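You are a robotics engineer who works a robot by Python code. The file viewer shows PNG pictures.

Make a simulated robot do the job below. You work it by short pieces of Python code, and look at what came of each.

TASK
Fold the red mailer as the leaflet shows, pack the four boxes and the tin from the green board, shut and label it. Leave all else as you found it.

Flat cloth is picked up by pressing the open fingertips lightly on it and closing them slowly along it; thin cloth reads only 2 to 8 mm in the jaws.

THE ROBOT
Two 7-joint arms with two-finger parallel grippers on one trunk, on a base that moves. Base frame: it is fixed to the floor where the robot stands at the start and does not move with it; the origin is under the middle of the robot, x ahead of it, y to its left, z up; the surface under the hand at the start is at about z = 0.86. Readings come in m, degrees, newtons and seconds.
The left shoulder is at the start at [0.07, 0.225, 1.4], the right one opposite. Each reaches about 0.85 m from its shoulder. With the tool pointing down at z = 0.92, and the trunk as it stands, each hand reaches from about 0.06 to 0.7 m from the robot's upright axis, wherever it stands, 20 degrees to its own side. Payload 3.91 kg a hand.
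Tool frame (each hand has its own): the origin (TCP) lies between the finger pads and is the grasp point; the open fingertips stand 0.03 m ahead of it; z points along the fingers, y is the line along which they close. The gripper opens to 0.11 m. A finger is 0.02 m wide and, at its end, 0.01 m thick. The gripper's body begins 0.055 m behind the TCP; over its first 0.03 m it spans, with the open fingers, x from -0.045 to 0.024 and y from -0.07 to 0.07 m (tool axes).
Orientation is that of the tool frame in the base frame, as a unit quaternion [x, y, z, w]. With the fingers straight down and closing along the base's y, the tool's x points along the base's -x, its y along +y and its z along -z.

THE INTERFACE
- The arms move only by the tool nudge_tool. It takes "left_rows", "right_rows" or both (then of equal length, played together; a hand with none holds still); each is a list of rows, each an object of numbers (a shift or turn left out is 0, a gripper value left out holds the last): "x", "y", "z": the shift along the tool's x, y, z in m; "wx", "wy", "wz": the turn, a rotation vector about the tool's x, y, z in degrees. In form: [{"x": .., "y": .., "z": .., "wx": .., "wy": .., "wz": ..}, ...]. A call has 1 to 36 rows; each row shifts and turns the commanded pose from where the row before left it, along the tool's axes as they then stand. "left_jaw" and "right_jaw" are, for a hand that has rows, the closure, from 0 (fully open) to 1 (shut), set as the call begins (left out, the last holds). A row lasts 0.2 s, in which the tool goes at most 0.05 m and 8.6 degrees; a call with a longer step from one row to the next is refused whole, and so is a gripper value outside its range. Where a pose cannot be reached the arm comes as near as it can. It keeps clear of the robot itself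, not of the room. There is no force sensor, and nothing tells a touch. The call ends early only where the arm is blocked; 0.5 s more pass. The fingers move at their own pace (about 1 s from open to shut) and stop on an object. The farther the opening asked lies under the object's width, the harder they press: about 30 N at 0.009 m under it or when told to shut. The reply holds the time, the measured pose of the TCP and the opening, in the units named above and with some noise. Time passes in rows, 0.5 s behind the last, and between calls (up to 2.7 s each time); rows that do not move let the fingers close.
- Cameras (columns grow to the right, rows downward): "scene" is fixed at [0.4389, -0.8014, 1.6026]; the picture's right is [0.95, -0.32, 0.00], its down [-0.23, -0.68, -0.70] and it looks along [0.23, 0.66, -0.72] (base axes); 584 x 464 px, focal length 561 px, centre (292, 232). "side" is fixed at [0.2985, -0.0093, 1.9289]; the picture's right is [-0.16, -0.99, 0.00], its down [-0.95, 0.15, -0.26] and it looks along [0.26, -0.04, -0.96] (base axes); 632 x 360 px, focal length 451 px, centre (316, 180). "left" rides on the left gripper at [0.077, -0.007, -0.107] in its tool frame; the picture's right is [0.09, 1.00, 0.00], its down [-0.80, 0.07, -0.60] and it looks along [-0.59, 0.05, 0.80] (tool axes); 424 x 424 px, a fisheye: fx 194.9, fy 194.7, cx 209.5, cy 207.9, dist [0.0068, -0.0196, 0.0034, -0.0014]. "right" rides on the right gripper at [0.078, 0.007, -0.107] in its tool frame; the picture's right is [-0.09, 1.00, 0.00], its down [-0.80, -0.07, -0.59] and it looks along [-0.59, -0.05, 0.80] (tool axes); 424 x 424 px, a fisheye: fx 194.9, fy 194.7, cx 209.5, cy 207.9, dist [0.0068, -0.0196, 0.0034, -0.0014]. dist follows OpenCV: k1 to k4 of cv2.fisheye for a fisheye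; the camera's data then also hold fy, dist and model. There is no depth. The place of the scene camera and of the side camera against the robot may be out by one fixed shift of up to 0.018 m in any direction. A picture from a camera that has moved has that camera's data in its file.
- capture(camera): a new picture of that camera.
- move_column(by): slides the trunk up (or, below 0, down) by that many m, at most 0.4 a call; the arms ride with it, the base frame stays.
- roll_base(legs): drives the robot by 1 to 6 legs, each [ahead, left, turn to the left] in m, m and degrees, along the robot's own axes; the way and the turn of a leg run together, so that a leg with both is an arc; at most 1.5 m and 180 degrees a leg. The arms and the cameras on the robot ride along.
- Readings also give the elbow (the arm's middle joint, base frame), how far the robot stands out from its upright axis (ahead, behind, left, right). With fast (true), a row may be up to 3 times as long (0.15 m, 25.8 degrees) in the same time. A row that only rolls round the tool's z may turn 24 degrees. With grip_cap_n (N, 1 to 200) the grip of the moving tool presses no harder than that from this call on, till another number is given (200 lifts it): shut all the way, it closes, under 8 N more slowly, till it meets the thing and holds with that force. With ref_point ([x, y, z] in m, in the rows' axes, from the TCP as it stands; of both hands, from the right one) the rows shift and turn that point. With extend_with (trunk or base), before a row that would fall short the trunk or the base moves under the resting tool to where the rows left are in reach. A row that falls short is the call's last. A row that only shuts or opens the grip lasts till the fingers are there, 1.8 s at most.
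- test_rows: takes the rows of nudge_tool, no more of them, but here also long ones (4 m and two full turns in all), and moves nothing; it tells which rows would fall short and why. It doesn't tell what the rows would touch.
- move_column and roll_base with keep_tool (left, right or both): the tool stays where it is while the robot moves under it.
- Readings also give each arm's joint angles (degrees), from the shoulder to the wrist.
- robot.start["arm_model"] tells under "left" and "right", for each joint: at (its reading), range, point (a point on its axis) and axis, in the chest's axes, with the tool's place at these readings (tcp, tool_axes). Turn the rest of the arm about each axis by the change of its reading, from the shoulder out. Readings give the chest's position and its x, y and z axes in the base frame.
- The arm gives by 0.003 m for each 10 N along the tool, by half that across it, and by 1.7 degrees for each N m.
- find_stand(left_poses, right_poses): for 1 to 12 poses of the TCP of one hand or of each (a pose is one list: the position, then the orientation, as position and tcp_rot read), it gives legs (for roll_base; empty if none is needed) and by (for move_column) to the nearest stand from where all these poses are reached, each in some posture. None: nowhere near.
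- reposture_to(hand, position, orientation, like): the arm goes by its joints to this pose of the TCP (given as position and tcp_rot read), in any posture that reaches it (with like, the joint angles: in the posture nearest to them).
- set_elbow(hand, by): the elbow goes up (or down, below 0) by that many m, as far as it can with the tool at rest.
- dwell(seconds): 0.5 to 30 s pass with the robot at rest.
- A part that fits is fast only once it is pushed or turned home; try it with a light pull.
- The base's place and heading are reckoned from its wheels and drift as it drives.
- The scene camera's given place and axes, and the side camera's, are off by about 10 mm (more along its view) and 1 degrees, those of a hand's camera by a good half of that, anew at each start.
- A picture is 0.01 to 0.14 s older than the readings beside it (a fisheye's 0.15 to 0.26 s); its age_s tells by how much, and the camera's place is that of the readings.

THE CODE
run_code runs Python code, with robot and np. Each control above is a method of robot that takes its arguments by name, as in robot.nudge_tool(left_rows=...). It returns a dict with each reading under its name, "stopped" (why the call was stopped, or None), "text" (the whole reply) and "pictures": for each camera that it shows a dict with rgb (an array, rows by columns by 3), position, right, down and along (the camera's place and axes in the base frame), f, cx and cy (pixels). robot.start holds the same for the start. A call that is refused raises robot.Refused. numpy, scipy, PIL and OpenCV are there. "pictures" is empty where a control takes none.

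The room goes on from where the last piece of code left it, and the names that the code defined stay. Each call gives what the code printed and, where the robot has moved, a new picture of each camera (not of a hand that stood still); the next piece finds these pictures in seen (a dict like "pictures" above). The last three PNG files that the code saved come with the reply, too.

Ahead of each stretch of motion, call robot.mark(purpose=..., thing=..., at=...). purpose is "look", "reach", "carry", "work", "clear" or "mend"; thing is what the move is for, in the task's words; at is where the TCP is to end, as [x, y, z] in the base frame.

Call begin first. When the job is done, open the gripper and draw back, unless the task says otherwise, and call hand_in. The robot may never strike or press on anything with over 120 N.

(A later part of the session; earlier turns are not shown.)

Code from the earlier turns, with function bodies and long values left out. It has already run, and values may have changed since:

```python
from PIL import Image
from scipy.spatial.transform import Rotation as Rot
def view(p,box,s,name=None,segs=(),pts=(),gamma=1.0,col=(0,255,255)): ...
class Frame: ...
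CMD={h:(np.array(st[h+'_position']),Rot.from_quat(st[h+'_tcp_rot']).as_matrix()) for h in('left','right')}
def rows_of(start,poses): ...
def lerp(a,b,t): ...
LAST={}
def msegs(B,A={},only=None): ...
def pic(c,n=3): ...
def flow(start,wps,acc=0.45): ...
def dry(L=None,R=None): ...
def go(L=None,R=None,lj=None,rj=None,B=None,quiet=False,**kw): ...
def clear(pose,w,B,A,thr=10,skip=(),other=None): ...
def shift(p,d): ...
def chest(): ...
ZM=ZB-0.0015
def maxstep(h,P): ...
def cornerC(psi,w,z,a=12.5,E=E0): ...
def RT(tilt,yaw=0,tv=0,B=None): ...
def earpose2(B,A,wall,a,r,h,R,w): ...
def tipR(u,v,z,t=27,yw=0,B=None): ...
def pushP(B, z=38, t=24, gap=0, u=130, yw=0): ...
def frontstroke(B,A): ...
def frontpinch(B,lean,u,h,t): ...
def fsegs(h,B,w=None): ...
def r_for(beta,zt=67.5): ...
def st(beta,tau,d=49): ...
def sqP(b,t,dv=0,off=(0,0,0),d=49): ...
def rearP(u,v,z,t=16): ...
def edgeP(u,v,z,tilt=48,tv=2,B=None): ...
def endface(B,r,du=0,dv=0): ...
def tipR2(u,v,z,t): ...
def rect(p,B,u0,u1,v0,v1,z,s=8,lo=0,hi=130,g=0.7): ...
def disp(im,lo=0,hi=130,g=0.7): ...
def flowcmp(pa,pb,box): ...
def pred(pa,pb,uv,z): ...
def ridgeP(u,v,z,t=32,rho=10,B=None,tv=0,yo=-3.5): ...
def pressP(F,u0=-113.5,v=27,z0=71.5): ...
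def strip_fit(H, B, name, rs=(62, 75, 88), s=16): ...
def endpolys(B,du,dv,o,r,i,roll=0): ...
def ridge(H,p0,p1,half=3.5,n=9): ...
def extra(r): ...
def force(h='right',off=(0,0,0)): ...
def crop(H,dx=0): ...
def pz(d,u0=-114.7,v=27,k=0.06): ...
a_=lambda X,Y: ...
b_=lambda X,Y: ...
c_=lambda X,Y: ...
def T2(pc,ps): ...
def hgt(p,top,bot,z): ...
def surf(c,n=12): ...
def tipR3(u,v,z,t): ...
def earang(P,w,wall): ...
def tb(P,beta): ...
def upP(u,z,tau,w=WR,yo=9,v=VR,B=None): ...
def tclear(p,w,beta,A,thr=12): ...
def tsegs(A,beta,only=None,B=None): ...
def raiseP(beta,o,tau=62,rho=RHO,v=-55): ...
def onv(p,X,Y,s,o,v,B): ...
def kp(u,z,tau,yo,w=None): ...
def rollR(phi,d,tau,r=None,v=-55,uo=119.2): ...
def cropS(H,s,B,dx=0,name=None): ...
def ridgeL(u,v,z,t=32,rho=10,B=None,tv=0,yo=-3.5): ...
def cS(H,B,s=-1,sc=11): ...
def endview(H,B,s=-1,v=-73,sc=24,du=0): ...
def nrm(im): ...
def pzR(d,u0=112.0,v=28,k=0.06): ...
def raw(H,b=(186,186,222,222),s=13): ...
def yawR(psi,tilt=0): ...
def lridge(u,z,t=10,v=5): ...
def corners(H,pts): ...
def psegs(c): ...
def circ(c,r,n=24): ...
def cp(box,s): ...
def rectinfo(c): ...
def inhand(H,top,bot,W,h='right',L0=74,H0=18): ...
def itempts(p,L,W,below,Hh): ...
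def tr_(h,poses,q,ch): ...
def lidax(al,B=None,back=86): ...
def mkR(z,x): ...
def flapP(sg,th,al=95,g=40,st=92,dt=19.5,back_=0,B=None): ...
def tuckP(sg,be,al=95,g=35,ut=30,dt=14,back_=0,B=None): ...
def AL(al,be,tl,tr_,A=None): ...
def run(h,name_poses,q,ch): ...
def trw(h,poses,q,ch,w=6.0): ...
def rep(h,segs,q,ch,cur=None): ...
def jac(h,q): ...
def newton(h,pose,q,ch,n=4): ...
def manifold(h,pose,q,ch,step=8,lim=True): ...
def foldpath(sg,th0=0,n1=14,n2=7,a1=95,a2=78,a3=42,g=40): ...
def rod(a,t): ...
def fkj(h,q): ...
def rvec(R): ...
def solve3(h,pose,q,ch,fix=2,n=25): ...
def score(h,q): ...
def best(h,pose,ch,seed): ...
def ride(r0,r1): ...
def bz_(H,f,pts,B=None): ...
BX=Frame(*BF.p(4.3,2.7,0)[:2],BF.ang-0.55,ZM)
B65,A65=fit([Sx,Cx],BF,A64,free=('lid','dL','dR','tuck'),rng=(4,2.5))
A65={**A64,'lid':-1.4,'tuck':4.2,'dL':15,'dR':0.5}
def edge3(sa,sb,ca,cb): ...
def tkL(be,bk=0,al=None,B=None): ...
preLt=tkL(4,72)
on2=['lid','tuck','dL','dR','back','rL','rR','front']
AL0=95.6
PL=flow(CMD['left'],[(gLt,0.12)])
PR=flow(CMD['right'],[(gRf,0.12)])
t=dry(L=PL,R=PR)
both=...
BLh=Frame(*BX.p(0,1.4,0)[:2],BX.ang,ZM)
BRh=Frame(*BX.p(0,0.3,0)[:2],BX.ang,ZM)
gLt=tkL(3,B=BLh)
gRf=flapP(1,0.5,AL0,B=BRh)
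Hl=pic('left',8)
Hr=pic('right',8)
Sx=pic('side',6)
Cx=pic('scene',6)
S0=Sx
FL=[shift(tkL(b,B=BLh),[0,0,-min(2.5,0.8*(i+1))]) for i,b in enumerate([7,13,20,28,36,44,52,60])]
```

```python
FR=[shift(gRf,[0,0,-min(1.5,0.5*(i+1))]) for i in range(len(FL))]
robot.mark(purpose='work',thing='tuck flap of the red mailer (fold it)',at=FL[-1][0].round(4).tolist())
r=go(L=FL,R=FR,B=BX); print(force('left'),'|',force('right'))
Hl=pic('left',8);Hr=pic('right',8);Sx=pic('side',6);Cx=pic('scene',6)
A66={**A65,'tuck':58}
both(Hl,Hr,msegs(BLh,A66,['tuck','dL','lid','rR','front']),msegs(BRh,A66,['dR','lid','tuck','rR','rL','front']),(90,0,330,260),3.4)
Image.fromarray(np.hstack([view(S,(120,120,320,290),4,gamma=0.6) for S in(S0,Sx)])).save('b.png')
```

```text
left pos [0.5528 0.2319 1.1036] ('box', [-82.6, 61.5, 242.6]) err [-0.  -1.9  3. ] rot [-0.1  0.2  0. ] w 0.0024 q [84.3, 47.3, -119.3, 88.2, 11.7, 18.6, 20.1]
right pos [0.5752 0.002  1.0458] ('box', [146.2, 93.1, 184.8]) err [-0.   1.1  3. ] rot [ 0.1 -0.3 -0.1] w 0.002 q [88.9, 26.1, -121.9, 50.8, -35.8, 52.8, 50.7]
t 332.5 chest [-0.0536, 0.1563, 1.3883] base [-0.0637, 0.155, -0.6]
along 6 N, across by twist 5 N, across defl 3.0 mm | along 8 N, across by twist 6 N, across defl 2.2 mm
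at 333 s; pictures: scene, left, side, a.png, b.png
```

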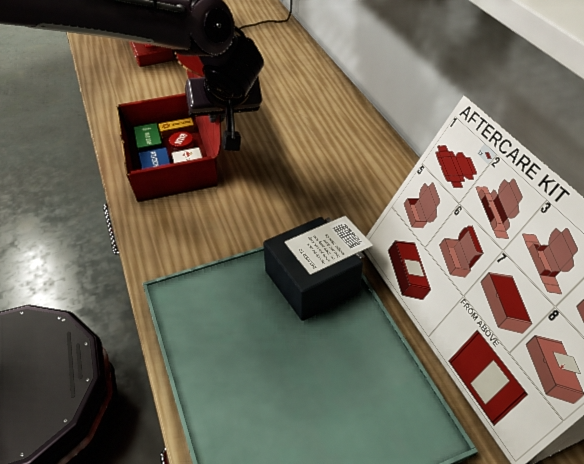

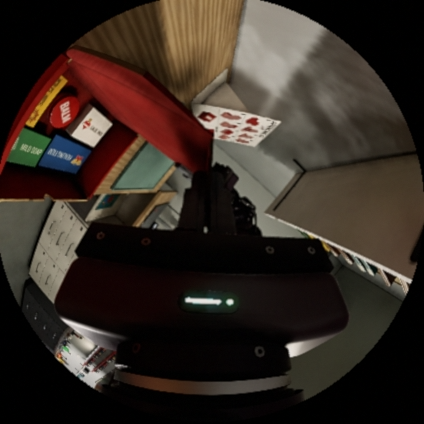

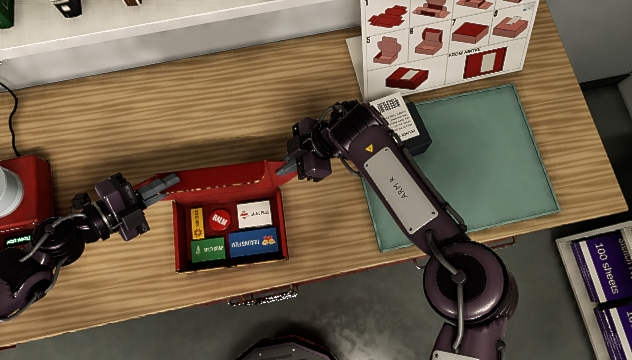

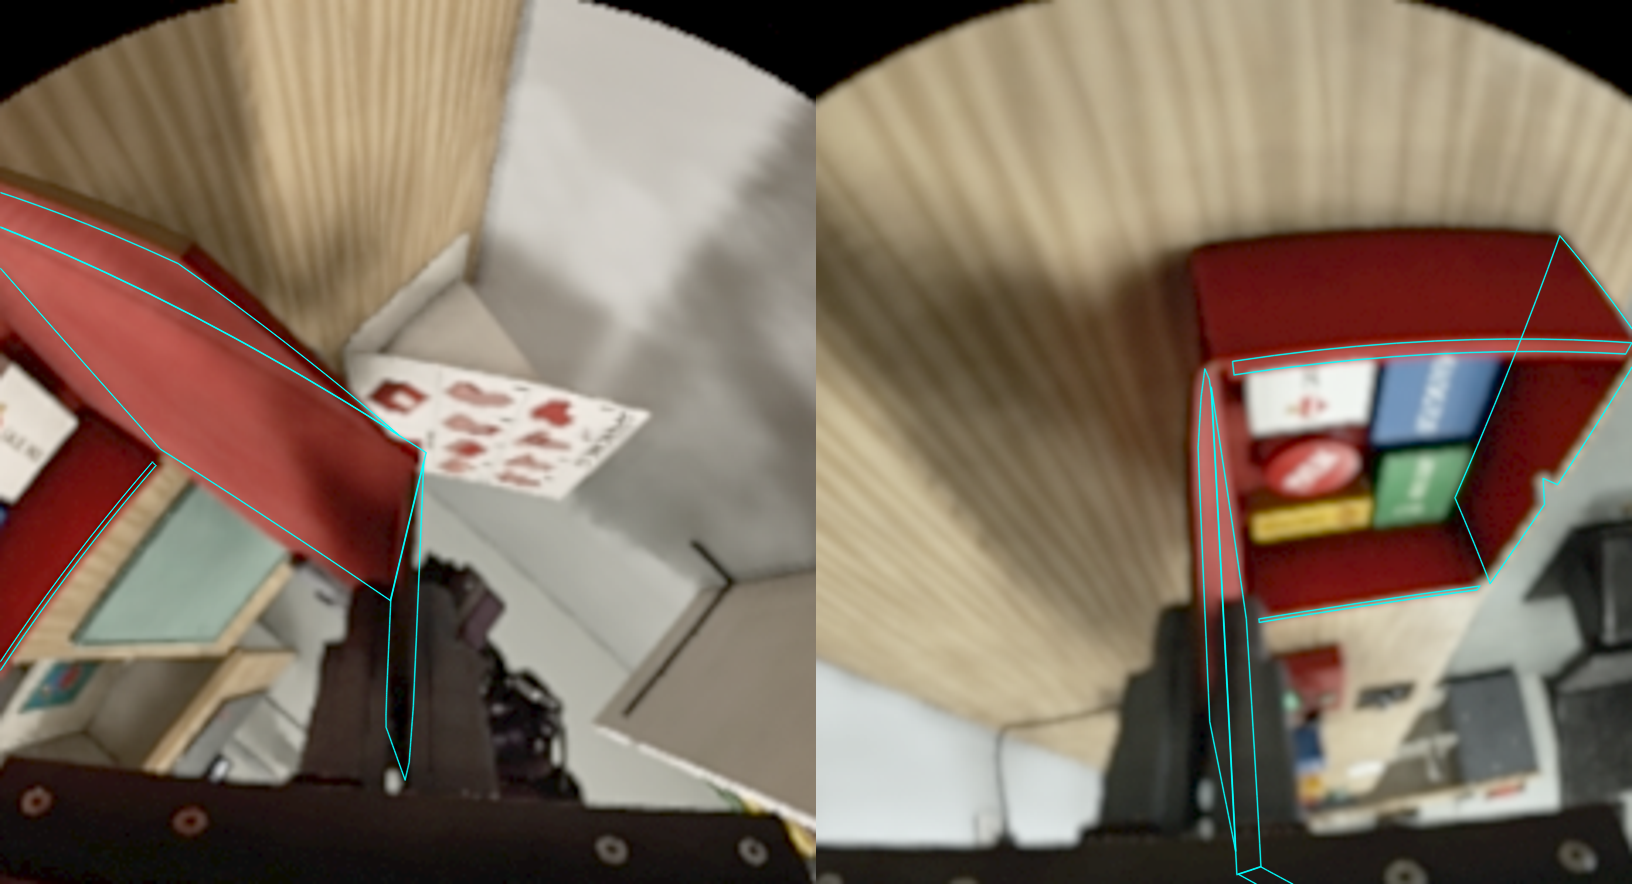

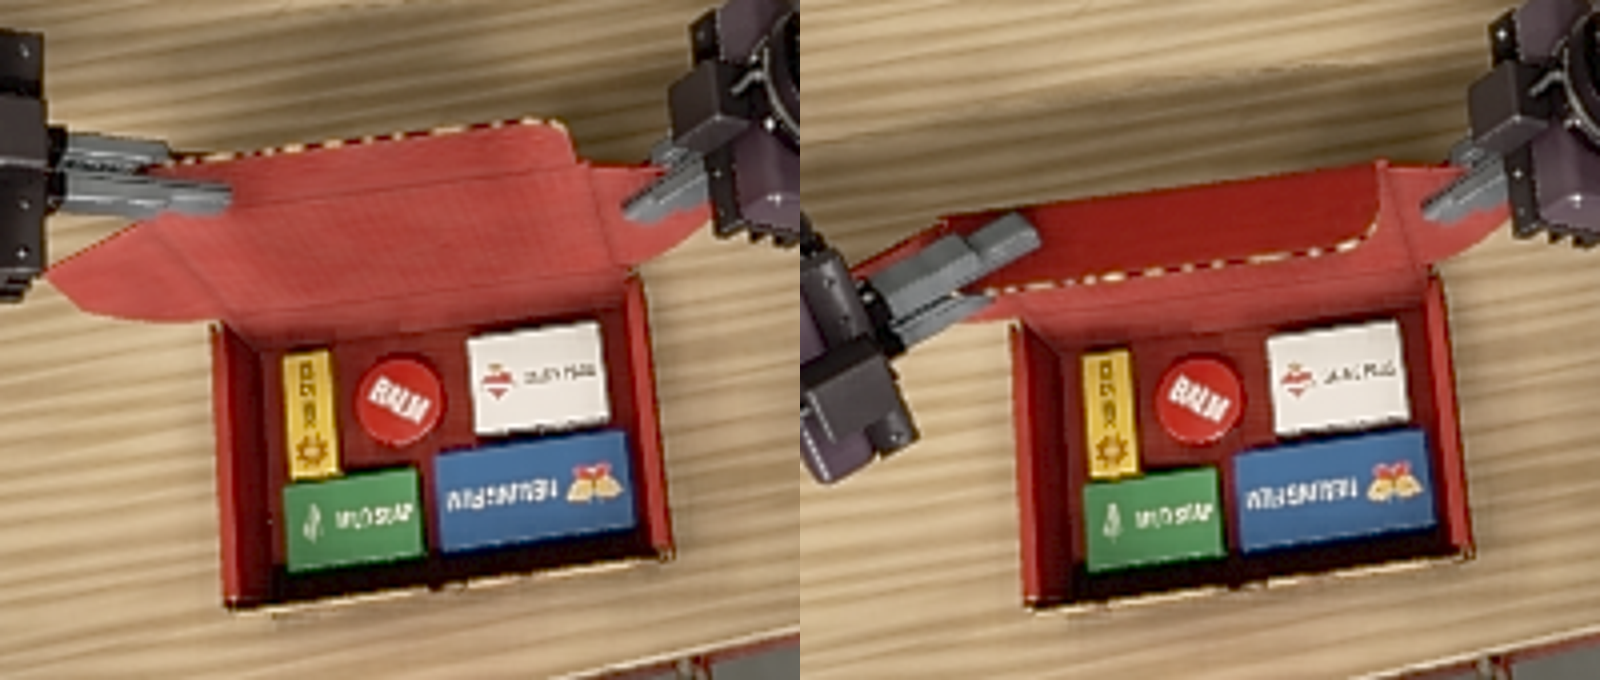

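```python
FL=[shift(tkL(b,B=BLh),[0,0,-2.0]) for b in [66,74,82,90,98,105,111,114]]
t=dry(L=FL); print(t)
if 'every row' in t:
    robot.mark(purpose='work',thing='tuck flap of the red mailer (fold it)',at=FL[-1][0].round(4).tolist())
    r=go(L=FL,B=BX); print(force('left'),'|',force('right'))
    Hl=pic('left',8);Hr=pic('right',8);Sx=pic('side',6);Cx=pic('scene',6)
    A66={**A65,'tuck':113}
    both(Hl,Hr,msegs(BLh,A66,['tuck','dL','lid','rR','front']),msegs(BRh,A66,['dR','lid','tuck','rR','rL','front']),(60,0,330,280),3.0)
    Image.fromarray(np.hstack([view(S,(120,120,320,290),4,gamma=0.6) for S in(S0,Sx)])).save('b.png')
A67={**A65,'tuck':57}
preLf=flapP(-1,15,AL0,back_=72,B=BLh)
U=[tkL(b,bk,B=BLh) for b,bk in((110,0),(102,0),(94,2),(86,6),(78,12),(70,22),(63,36),(58,52),(54,68))]
U2=flow(U[-1],[(shift(lerp(U[-1],preLf,0.5),BX.M@[-12,0,0]),0.2,0.03),(preLf,0.15)])
for p,b in zip(U+U2,[110,102,94,86,78,70,63,58]+[57]*30): print(BX.inv(p[0]+p[1][:,2]*0.03).round(0).tolist(),clear(p,0.024,BLh,{**A65,'tuck':b},12))
print(maxstep('left',U+U2),dry(L=U+U2))
```

```text
every row is in reach
left pos [0.5468 0.2319 1.0648] ('box', [-82.4, 55.5, 203.8]) err [ 0.2 -2.2  0.6] rot [-0.1  0.1  0. ] w 0.0024 q [57.5, 34.2, -114.6, 62.6, 58.5, 26.9, -16.9]
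right pos [0.5757 0.0021 1.0457] ('box', [146.0, 93.5, 184.7]) err [-0.2  1.5  2.9] rot [ 0.3 -0.1 -0. ] w 0.002 q [89.0, 26.2, -121.8, 51.1, -35.8, 52.8, 50.8]
t 334.6 chest [-0.0518, 0.1576, 1.3859] base [-0.0637, 0.155, -0.5]
along 3 N, across by twist 2 N, across defl 2.1 mm | along 7 N, across by twist 6 N, across defl 2.5 mm
[-58.0, 74.0, 212.0] {'tip/lid': 7.8, 'fing/tuck': 12.0, 'tip/tuck': 12.0}
[-58.0, 73.0, 215.0] {'tip/lid': 11.4, 'tip/tuck': 12.0, 'fing/tuck': 12.0}
[-60.0, 72.0, 219.0] {'tip/tuck': 12.0, 'fing/tuck': 12.0}
[-63.0, 70.0, 223.0] {'tip/tuck': 12.0, 'fing/tuck': 12.0}
[-68.0, 67.0, 227.0] {'tip/tuck': 12.0, 'fing/tuck': 12.0}
[-76.0, 64.0, 234.0] {'tip/tuck': 12.0, 'fing/tuck': 12.0}
[-87.0, 59.0, 242.0] {'tip/tuck': 12.0}
[-101.0, 54.0, 251.0] {}
[-114.0, 50.0, 260.0] {}
[-118.0, 52.0, 258.0] {}
[-126.0, 55.0, 253.0] {}
[-136.0, 59.0, 247.0] {}
[-146.0, 63.0, 242.0] {}
[-154.0, 67.0, 237.0] {}
[-158.0, 69.0, 233.0] {}
[-161.0, 72.0, 229.0] {}
[-164.0, 74.0, 225.0] {}
[-167.0, 76.0, 222.0] {}
[-170.0, 79.0, 219.0] {}
[-171.0, 80.0, 217.0] {}
(np.float64(0.017), np.float64(8.0)) every row is in reach
at 335 s; pictures: scene, left, side, a.png, b.png
```

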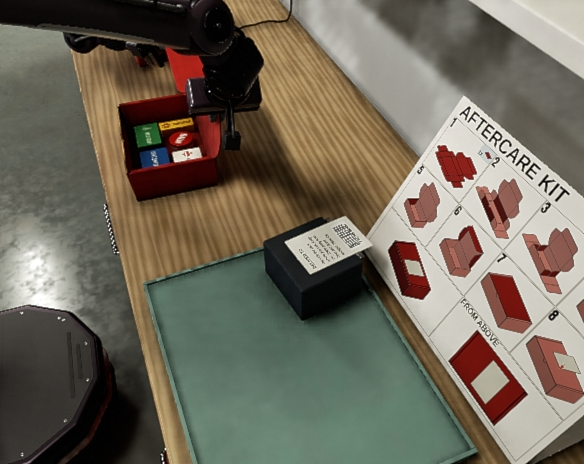

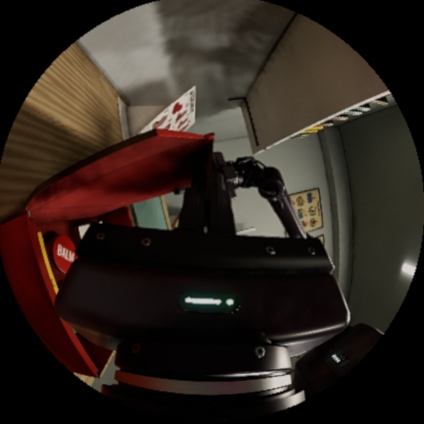

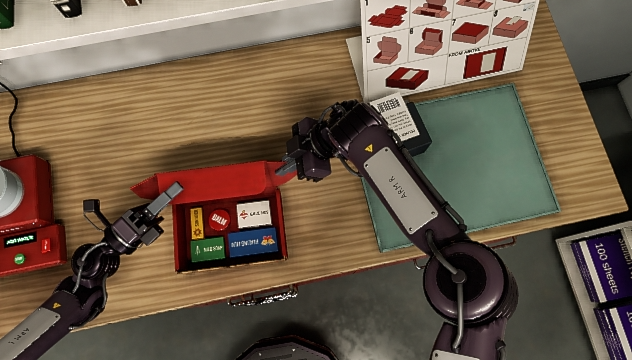

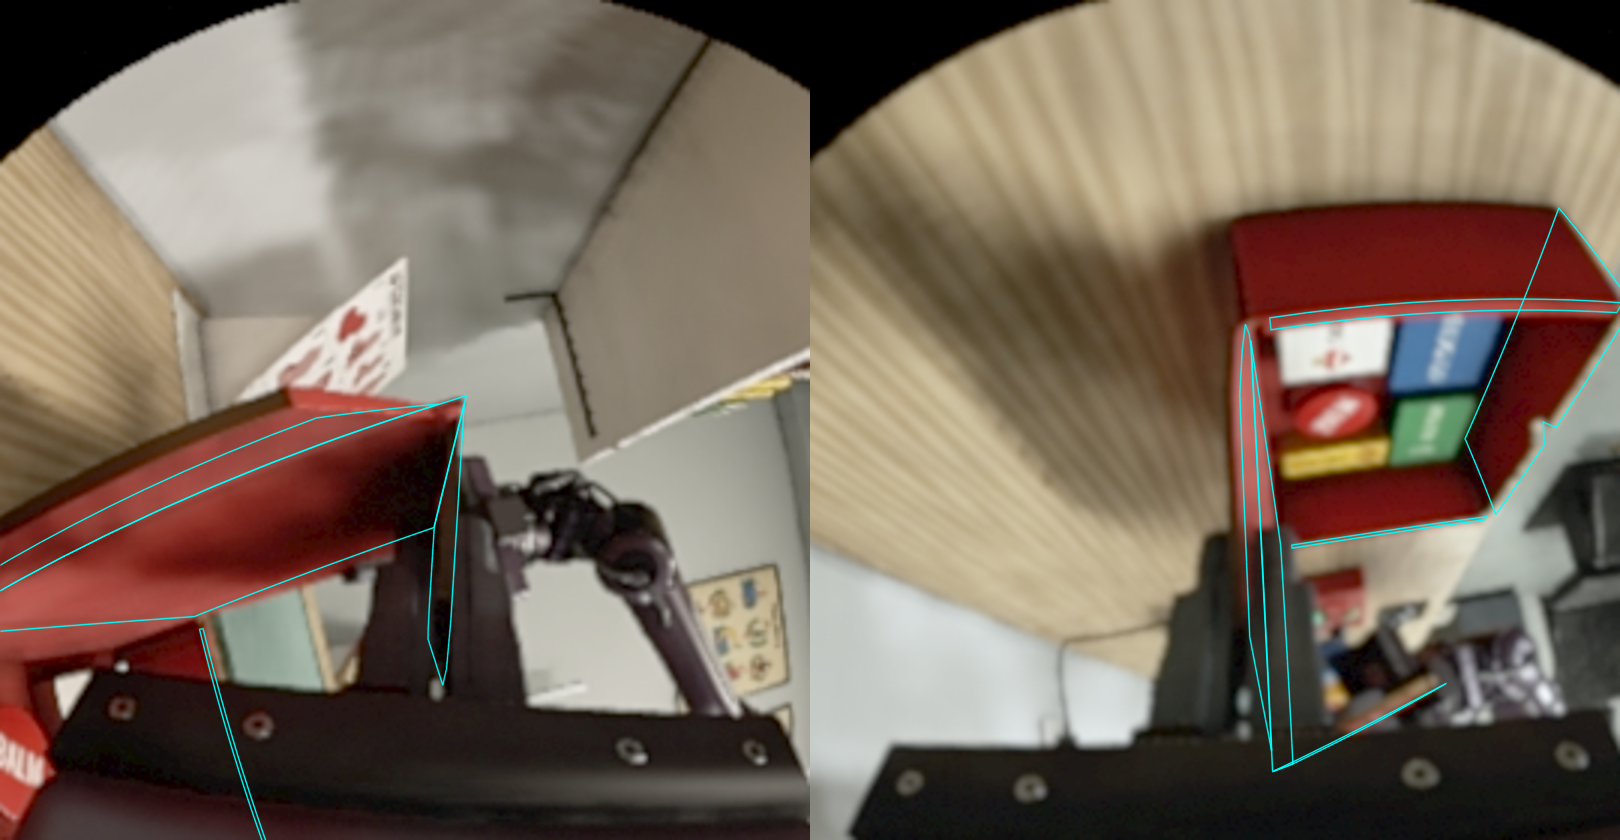

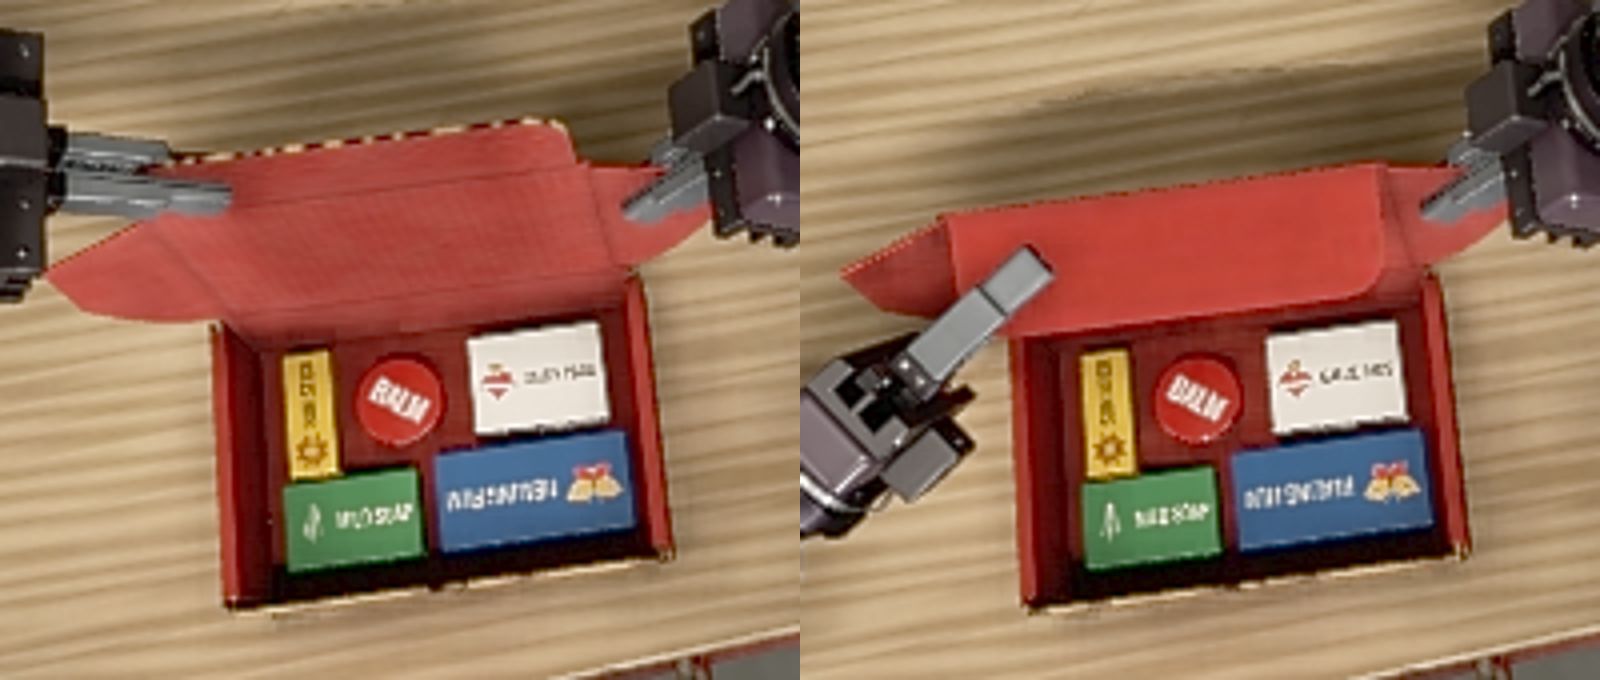

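```python
preLf=flapP(-1,13,AL0,back_=72,B=BLh)
U=[shift(tkL(b,bk,B=BLh),[0,0,dz]) for b,bk,dz in((112,0,-1),(106,0,0),(98,2,0),(90,6,0),(82,14,0),(74,26,0),(66,42,0),(59,58,0),(53,72,0))]
U2=flow(U[-1],[(shift(lerp(U[-1],preLf,0.5),BX.M@[-12,0,0]),0.225,0.03),(preLf,0.18)])[1:]
print(maxstep('left',U+U2))
if maxstep('left',U+U2)[1]>8.5: U2=flow(U[-1],[(shift(lerp(U[-1],preLf,0.5),BX.M@[-12,0,0]),0.225,0.03),(preLf,0.18)])
t=dry(L=U+U2); print(t)
if 'every row' in t:
    robot.mark(purpose='reach',thing='left dust flap of the red mailer (after letting go of the tuck)',at=preLf[0].round(4).tolist())
    r=go(L=U+U2,lj=1-0.026/0.11,B=BX)
    Hl=pic('left',10);Hr=pic('right',10);Sx=pic('side',6);Cx=pic('scene',6)
    A67={**A65,'tuck':57,'dL':13}
    both(Hl,Hr,msegs(BLh,A67,['tuck','dL','lid','rL','rR','front']),msegs(BRh,A67,['dR','lid','tuck','rR','rL','front']),(110,40,330,260),3.7)
    view(Sx,(120,120,320,290),6,'b.png',msegs(B65,A67,['tuck','dL','dR','lid','front']),gamma=0.6)
```

```text
(np.float64(0.018), np.float64(8.7))
every row is in reach
left pos [0.5748 0.3382 1.1021] ('box', [-189.7, 79.1, 241.1]) err [ 0.7 -0.6  1.1] rot [0.2 0.  0. ] w 0.0265 q [97.8, 37.5, -122.1, 65.0, -36.1, 46.4, 59.5]
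right pos [0.5761 0.0025 1.0456] ('box', [145.7, 93.9, 184.6]) err [-0.6  1.9  2.8] rot [ 0.2 -0.1 -0. ] w 0.002 q [88.6, 26.0, -121.9, 50.7, -35.6, 52.8, 50.7]
t 338.9 chest [-0.0514, 0.1574, 1.391] base [-0.0637, 0.155, -0.5]
at 339 s; pictures: scene, left, side, a.png, b.png
```

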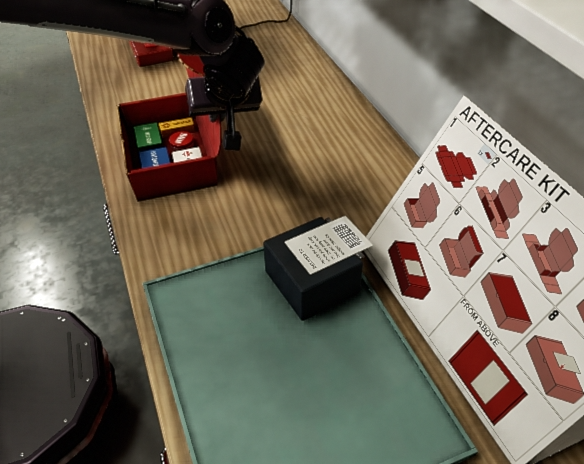

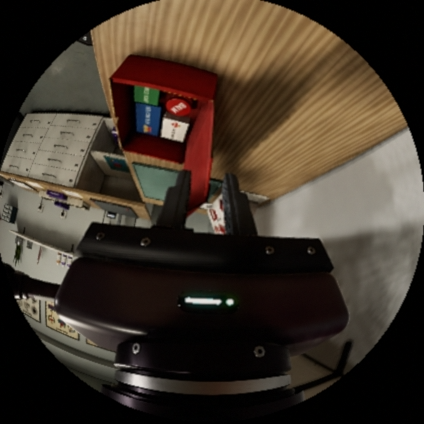

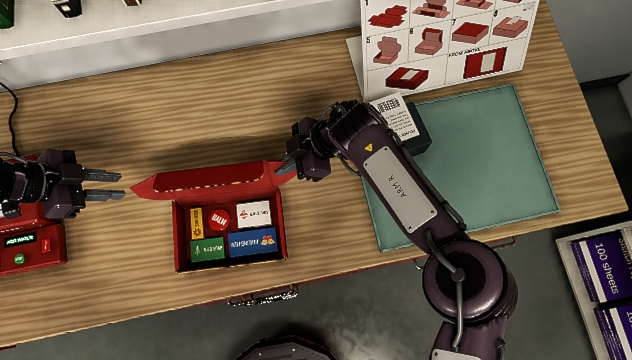

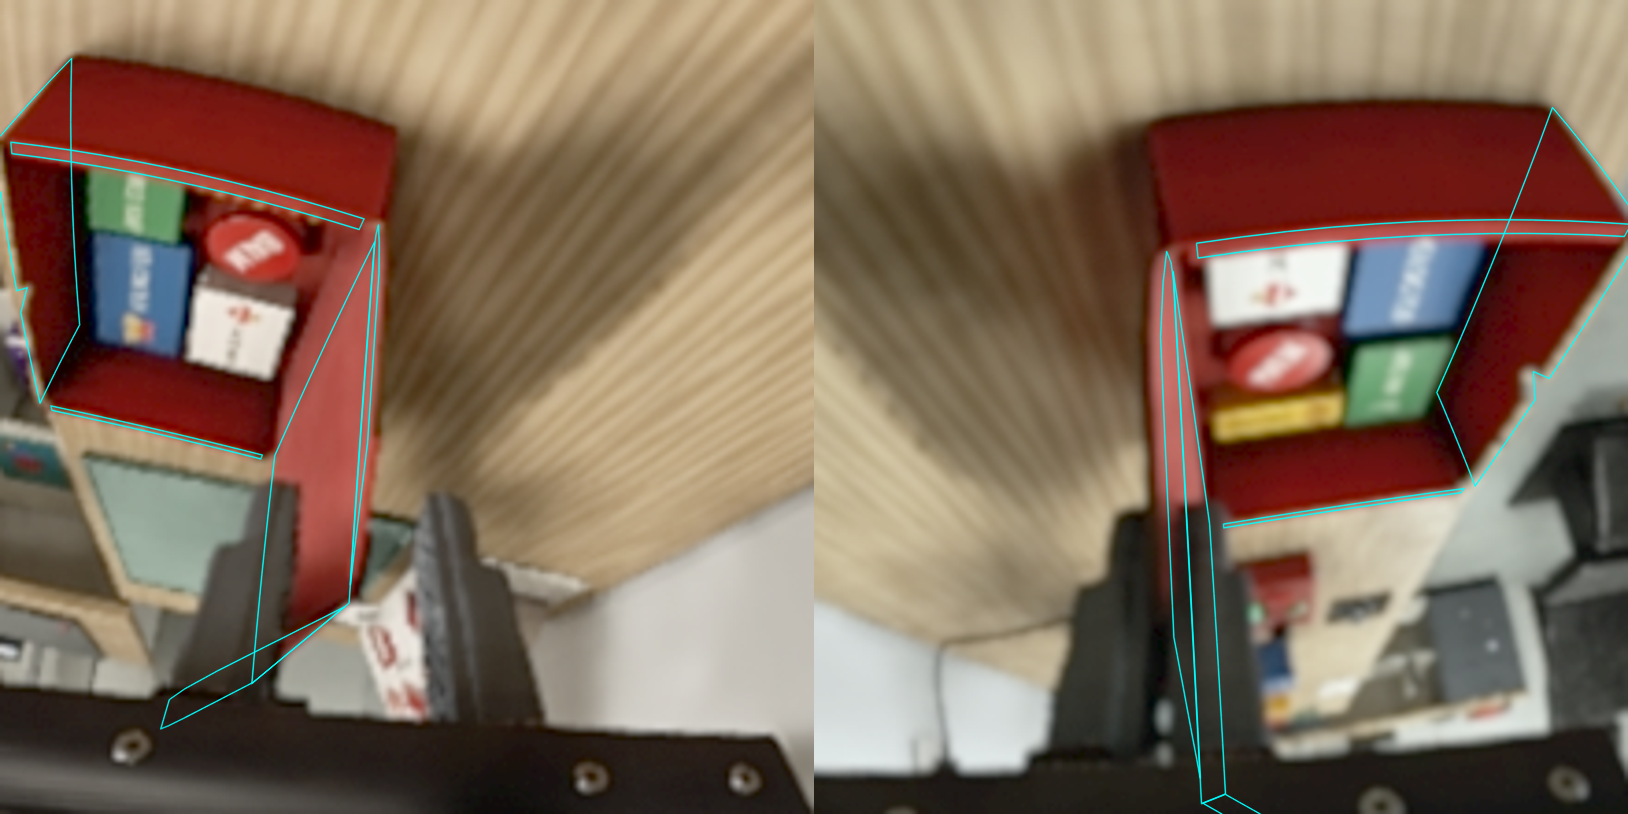

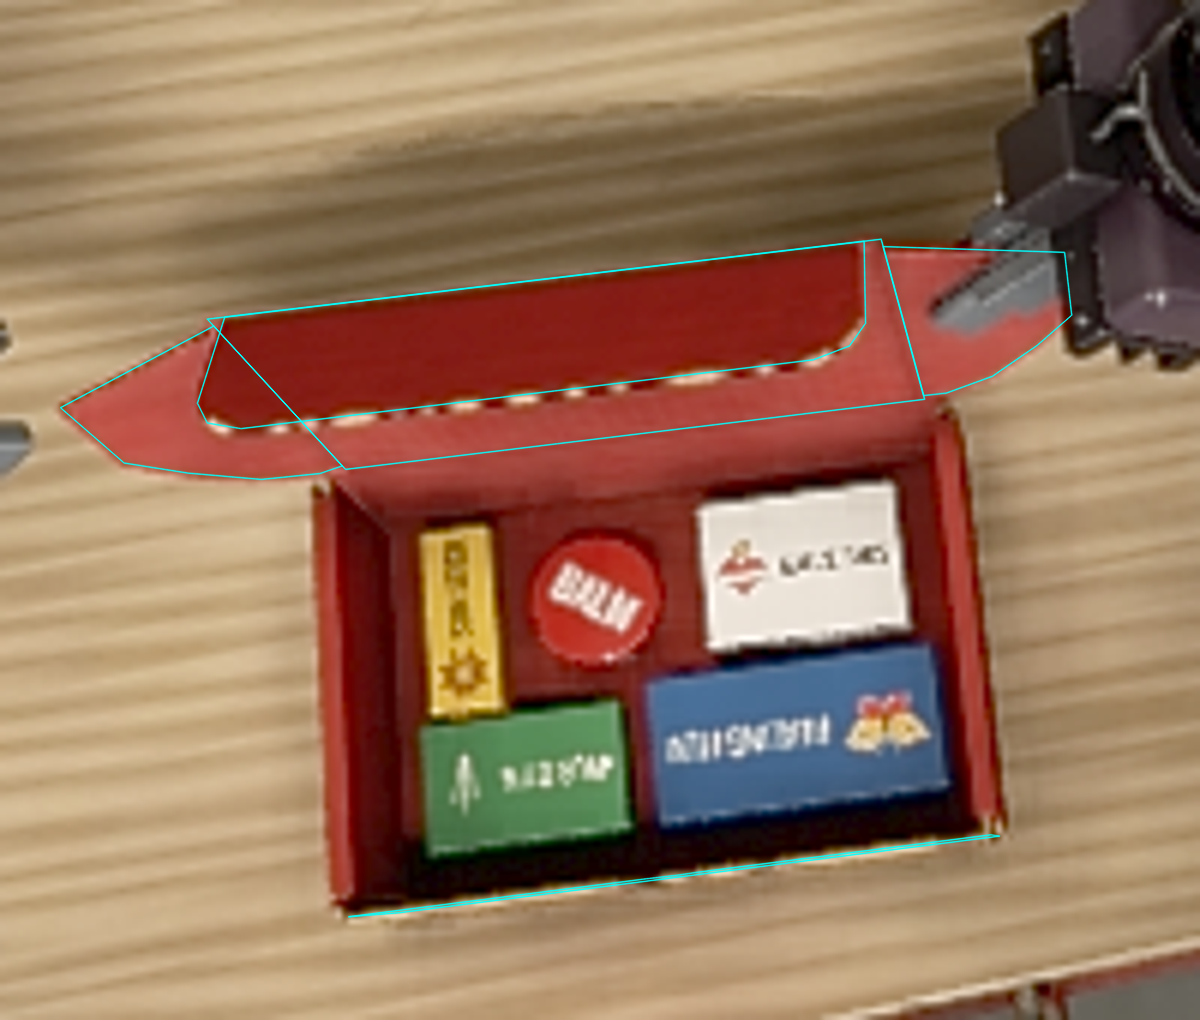

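```python
BLh=Frame(*BX.p(0,2.0,0)[:2],BX.ang,ZM)
def fpath(sg,th0,B,n1=13,n2=8,a2=76,a3=42,thm=96,dz=-1.5):
    P=[];S=[]
    for k in range(1,n1+1):
        t=k/n1; e=t if k<n1 else 1; th=th0+(thm-th0)*(t-0.25*np.sin(2*np.pi*t)/(2*np.pi)); al=AL0+(a2-AL0)*max(0,(t-0.35)/0.65)**1.8; S.append((th,al))
    for k in range(1,n2+1): S.append((thm,a2+(a3-a2)*np.sin(k/n2*np.pi/2*0.8)/np.sin(np.pi/2*0.8)))
    return [shift(flapP(sg,th,al,B=B),[0,0,dz]) for th,al in S],S
FLp,SL=fpath(-1,13,BLh,15); FRp,SR=fpath(1,0.5,BRh,15)
gLf=flapP(-1,13,AL0,B=BLh)
for i in list(range(0,len(FLp),3))+[len(FLp)-1]:
    A_=AL(SR[i][1],58,SL[i][0],SR[i][0],A65)
    c={k:v for k,v in clear(FRp[i],0.003,BRh,A_,14,other=(FLp[i],0.003)).items() if not k.endswith('/dR') and v<14}
    print(i,np.round(SR[i]),c)
import itertools
def steps(P,cur): 
    Q=[cur]+P; return max(np.degrees(np.linalg.norm(Rot.from_matrix(a[1].T@b[1]).as_rotvec())) for a,b in zip(Q,Q[1:]))
print(steps(FRp,CMD['right']),steps(FLp,gLf))
print(robot.test_rows(left_rows=rows_of(CMD['left'],[gLf]+FLp),right_rows=rows_of(CMD['right'],[CMD['right']]+FRp))['text'])
```

```text
0 [ 5. 96.] {'tip/lid': 12.1}
3 [22. 96.] {'tip/lid': 12.0}
6 [44. 95.] {'tip/lid': 11.9}
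9 [67. 90.] {'tip/lid': 12.0}
12 [86. 83.] {'tip/lid': 12.2, 'body/tuck': 11.4}
15 [96. 70.] {'tip/lid': 11.3, 'body/tuck': 5.2}
18 [96. 55.] {'tip/lid': 11.7, 'body/tuck': 5.4}
21 [96. 44.] {'tip/lid': 12.0, 'body/tuck': 5.4}
22 [96. 42.] {'tip/lid': 12.0, 'body/tuck': 5.4, 'cam/table': 12.3}
8.02487354389585 6.996390062178781
right hand would fall short: row 23, 24 (row 23: joint 3, 7 at its end (1 is at the shoulder); short by 0.008 m and 3.0 degrees; another posture of the arm reaches the last pose; with extend_with the robot looks for a place from which the rows are in reach)
at 339 s; pictures: scene, side
```

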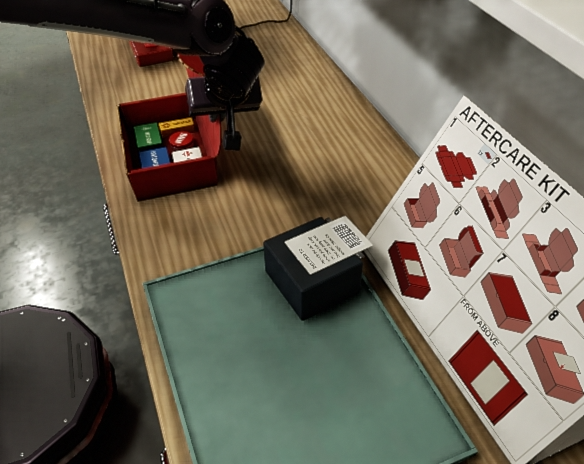

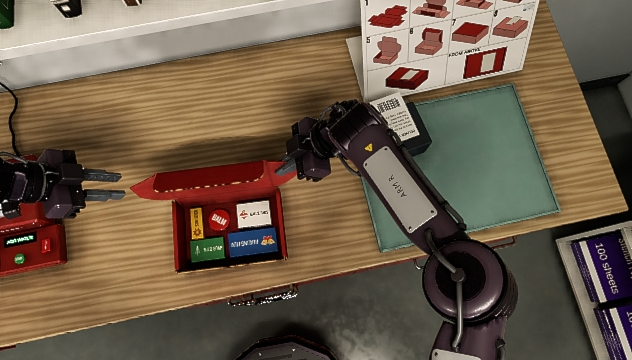

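```python
def fpath2(sg,th0,B,a2,p,t0,n1=15,thm=96,a3=42,n2=7):
    S=[]
    for k in range(1,n1+1):
        t=k/n1; S.append((th0+(thm-th0)*t,AL0+(a2-AL0)*max(0,(t-t0)/(1-t0))**p))
    for k in range(1,n2+1): S.append((thm,a2+(a3-a2)*k/n2))
    return [shift(flapP(sg,th,al,B=B),[0,0,-1.5]) for th,al in S]
for a2,p,t0 in((95,1,0),(85,2,0),(76,1,0),(68,1,0),(68,0.6,0),(68,2,0)):
    FR_=fpath2(1,0.5,BRh,a2,p,t0); FL_=fpath2(-1,13,BLh,a2,p,t0)
    eR=[flapP(1,96,42,back_=b,B=BRh) for b in(30,60)]; eL=[flapP(-1,96,42,back_=b,B=BLh) for b in(30,60)]
    a=robot.test_rows(right_rows=rows_of(CMD['right'],FR_+eR))['text']; b=robot.test_rows(left_rows=rows_of(CMD['left'],[gLf]+FL_+eL))['text']
    print(a2,p,'R:',a[:125],'\n      L:',b[:125])
ch=chest()
for n,h,p,q in(('R flap0','right',CMD['right'],LAST['r']['right_joint angles']),('L pre','left',CMD['left'],LAST['r']['left_joint angles']),('R 50','right',flapP(1,50,92),[85,50,-115,95,-30,0,100])):
    M=manifold(h,p,np.array(q,float),ch); print(n)
    for q in M[::max(1,len(M)//7)].tolist()+[M[-1]]: print('     ',np.round(q).astype(int).tolist(),'elbow z',round(fkj(h,np.array(q))[3][3][2]+ch[2],3))
```

```text
95 1 R: right hand would fall short: row 22 (row 22: joint 3, 7 at its end (1 is at the shoulder); short by 0.014 m and 6.0 degrees;  
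      L: left hand would fall short: row 22, 23, 24, 25 (row 22: joint 3, 7 at its end (1 is at the shoulder); short by 0.017 m and 8.
85 2 R: right hand would fall short: row 22 (row 22: joint 3, 7 at its end (1 is at the shoulder); short by 0.014 m and 6.0 degrees;  
      L: left hand would fall short: row 22 (row 22: joint 3, 5 at its end (1 is at the shoulder); short by 0.008 m and 3.0 degrees; a
76 1 R: every row is in reach 
      L: every row is in reach
68 1 R: every row is in reach 
      L: every row is in reach
68 0.6 R: every row is in reach 
      L: every row is in reach
68 2 R: every row is in reach 
      L: every row is in reach
R flap0
      [95, 23, -149, 54, 9, 56, 86] elbow z 1.398
      [93, 25, -139, 54, -8, 56, 73] elbow z 1.391
      [90, 26, -129, 52, -25, 55, 60] elbow z 1.379
      [86, 26, -118, 48, -40, 52, 46] elbow z 1.364
      [82, 24, -108, 41, -55, 49, 33] elbow z 1.347
      [79, 20, -97, 32, -67, 43, 21] elbow z 1.333
      [77, 14, -91, 18, -77, 40, 9] elbow z 1.326
      [78, 6, -101, 5, -79, 51, 5] elbow z 1.323
      [77, 2, -111, 0, -78, 61, 6] elbow z 1.315
L pre
      [106, 30, -150, 66, 2, 52, 88] elbow z 1.45
      [103, 33, -139, 65, -15, 51, 75] elbow z 1.437
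      [98, 35, -127, 63, -31, 49, 63] elbow z 1.418
      [93, 36, -114, 59, -45, 45, 52] elbow z 1.397
      [87, 35, -100, 55, -59, 40, 41] elbow z 1.374
      [80, 33, -86, 49, -70, 31, 31] elbow z 1.351
      [75, 31, -70, 43, -79, 21, 23] elbow z 1.33
      [71, 27, -54, 38, -86, 7, 17] elbow z 1.313
      [71, 27, -54, 38, -86, 7, 17] elbow z 1.313
R 50
      [108, 34, -146, 96, -8, -3, 114] elbow z 1.453
      [88, 47, -114, 95, -27, -8, 96] elbow z 1.374
      [63, 49, -79, 93, -41, -15, 82] elbow z 1.298
      [40, 41, -45, 91, -54, -26, 67] elbow z 1.219
      [25, 22, -14, 88, -66, -43, 49] elbow z 1.146
      [20, -1, 11, 87, -70, -65, 25] elbow z 1.116
      [19, -19, 25, 91, -51, -78, -8] elbow z 1.126
      [17, -26, 24, 95, -24, -81, -36] elbow z 1.135
at 339 s; pictures: scene, side
```

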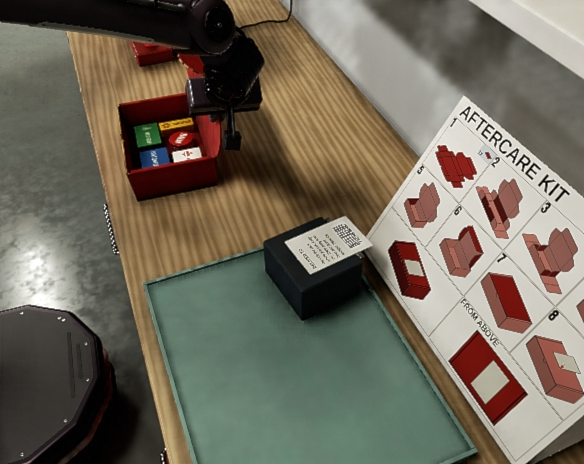

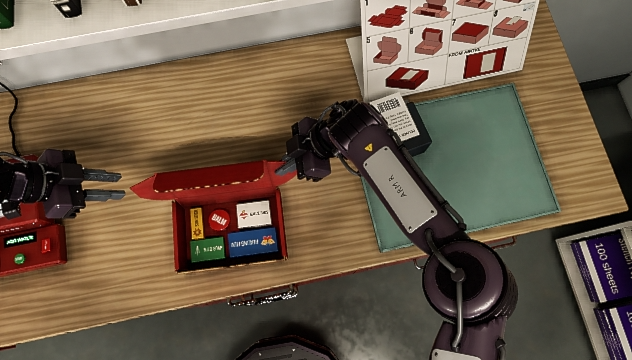

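```python
for a2,p in((75,0.7),(78,0.7),(72,0.8)):
    FR_=fpath2(1,0.5,BRh,a2,p,0); FL_=fpath2(-1,13,BLh,a2,p,0)
    a=robot.test_rows(right_rows=rows_of(CMD['right'],FR_+eR))['text']; b=robot.test_rows(left_rows=rows_of(CMD['left'],[gLf]+FL_+eL))['text']
    print(a2,p,a[:60],'|',b[:60])
    tr=tr_('right',FR_,np.array(LAST['r']['right_joint angles']),ch)
    print('   ',[np.round(t[0]).astype(int).tolist() for t in tr[8::3]+tr[-1:]])
PL=flow(CMD['left'],[(gLf,0.12)])
robot.mark(purpose='reach',thing='left dust flap of the red mailer',at=gLf[0].round(4).tolist())
r=go(L=PL,B=BX,quiet=True)
Hl0=pic('left',6)
r=go(L=[gLf],lj=1.0,B=BX)
Hl=pic('left',6); both(Hl0,Hl,msegs(BLh,A67,['dL']),msegs(BLh,A67,['dL','rL']),(130,60,290,260),4.5)
```

```text
75 0.7 every row is in reach | every row is in reach
    [[77, 52, -109, 105, -14, -28, 89], [71, 47, -107, 107, -9, -51, 101], [63, 39, -100, 105, -7, -70, 110], [80, 23, -142, 101, 38, -80, 106], [64, 15, -146, 82, 83, -74, 72], [61, 13, -146, 76, 83, -71, 73]]
78 0.7 every row is in reach | every row is in reach
    [[78, 51, -108, 103, -18, -27, 92], [73, 46, -105, 106, -17, -49, 106], [62, 39, -94, 104, -23, -68, 120], [80, 25, -139, 102, 26, -79, 113], [64, 15, -146, 83, 83, -74, 71], [61, 13, -146, 76, 83, -71, 73]]
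72 0.8 every row is in reach | every row is in reach
    [[76, 52, -109, 105, -12, -29, 88], [70, 47, -109, 108, -2, -52, 95], [65, 39, -108, 105, 8, -71, 103], [67, 24, -135, 95, 71, -74, 70], [64, 15, -146, 82, 83, -74, 72], [61, 13, -146, 76, 83, -71, 73]]
left pos [0.5772 0.2955 1.0451] ('box', [-147.1, 83.3, 184.1]) err [-1.8 -2.  -0. ] rot [ 0.3 -0.  -0.2] w 0.0021 q [89.3, 31.2, -119.4, 60.1, -32.2, 42.3, 60.6]
right pos [0.576  0.0026 1.0456] ('box', [145.5, 93.8, 184.6]) err [-0.8  1.8  2.8] rot [ 0.2 -0.2 -0. ] w 0.002 q [88.6, 26.0, -121.9, 50.7, -35.6, 52.7, 50.7]
t 341.5 chest [-0.0515, 0.1577, 1.3911] base [-0.0637, 0.155, -0.5]
at 342 s; pictures: scene, left, side, a.png
```

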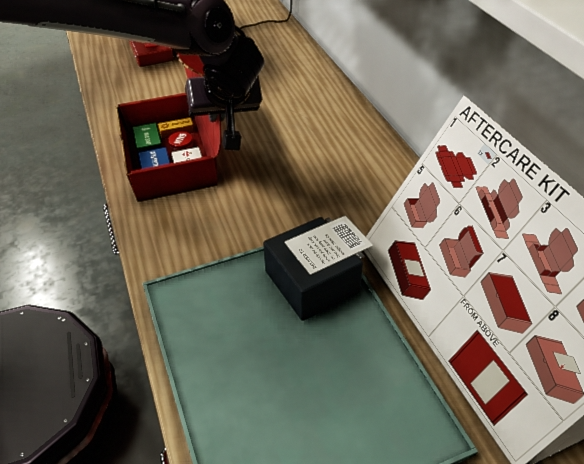

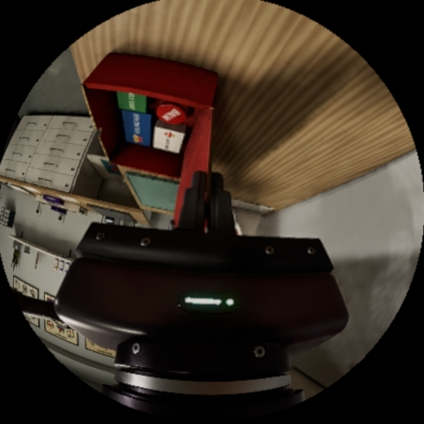

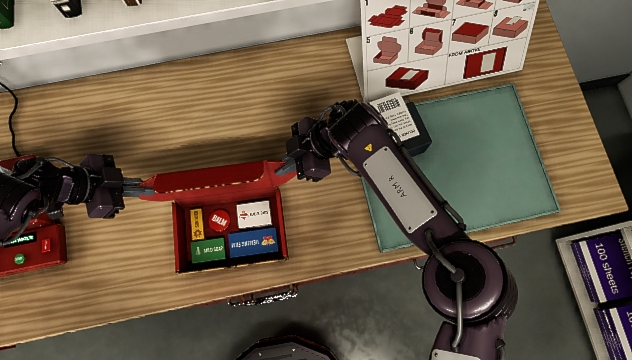

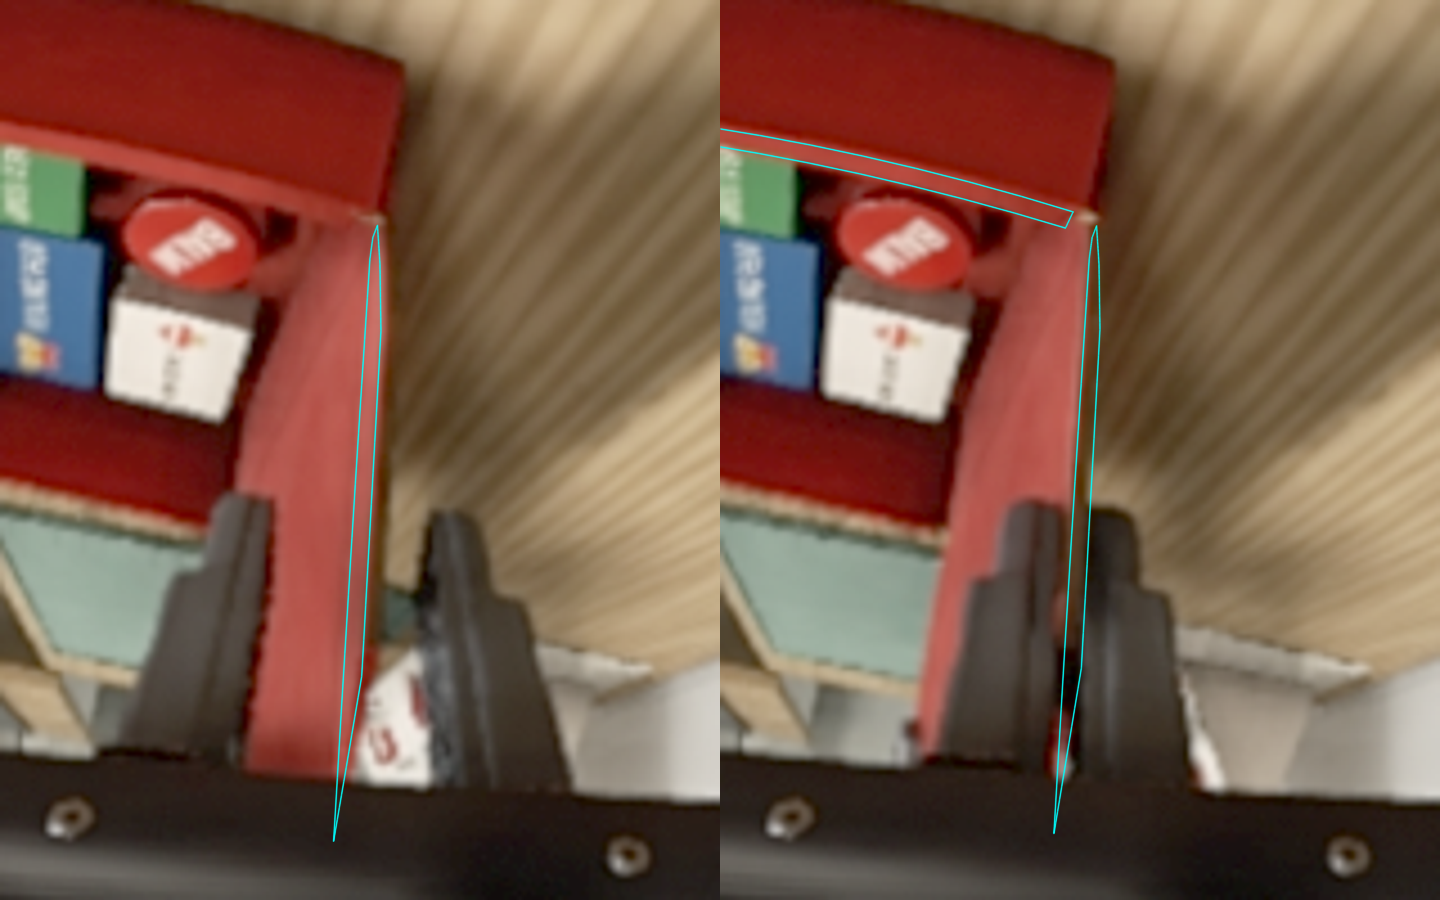

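```python
ts=np.cumsum([0.35,0.7]+[1]*12+[0.75,0.4]); ts=ts/ts[-1]
def fp(sg,th0,B): return [shift(flapP(sg,th0+(96-th0)*t,AL0+(75-AL0)*t**0.8,B=B),[0,0,-1.5 if sg>0 else -min(1.5,6*t+0.3)]) for t in ts]
FLp=fp(-1,13,BLh); FRp=fp(1,0.5,BRh)
print(maxstep('left',FLp),maxstep('right',FRp)); t=dry(L=FLp,R=FRp); print(t)
if 'every row' in t:
    robot.mark(purpose='work',thing='dust flaps of the red mailer (fold them in)',at=FRp[-1][0].round(4).tolist())
    r=go(L=FLp,R=FRp,B=BX); print(force('left'),'|',force('right'))
    Hl=pic('left',8);Hr=pic('right',8);Sx=pic('side',6);Cx=pic('scene',6)
    A68=AL(75,58,96,96,A65)
    both(Hl,Hr,msegs(BLh,A68,['tuck','dL','dR','lid','rL','rR','front']),msegs(BRh,A68,['dR','dL','lid','tuck','rR','rL','front']),(60,20,360,260),2.8)
    view(Cx,(90,0,270,220),5,'b.png',msegs(B65,A68,['tuck','dL','dR','lid','front','rR']),gamma=0.6)
```

```text
(np.float64(0.007), np.float64(6.1)) (np.float64(0.008), np.float64(7.0))
every row is in reach
left pos [0.5064 0.2538 1.0321] ('box', [-102.6, 14.2, 171.1]) err [ 0.8 -1.6  2.7] rot [ 0.4 -0.3 -0.3] w 0.0021 q [68.1, 39.5, -105.1, 104.5, -7.8, -65.4, 112.3]
right pos [0.4975 0.0493 1.0331] ('box', [102.0, 13.5, 172.1]) err [-1.4 -0.6  3.7] rot [ 0.2 -0.   0. ] w 0.002 q [63.2, 39.5, -100.4, 105.4, -6.0, -70.3, 109.1]
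t 345.1 chest [-0.0542, 0.1577, 1.3924] base [-0.0637, 0.155, -0.5]
along 10 N, across by twist 11 N, across defl 1.5 mm | along 9 N, across by twist 5 N, across defl 3.0 mm
at 345 s; pictures: scene, right, left, side, a.png, b.png
```

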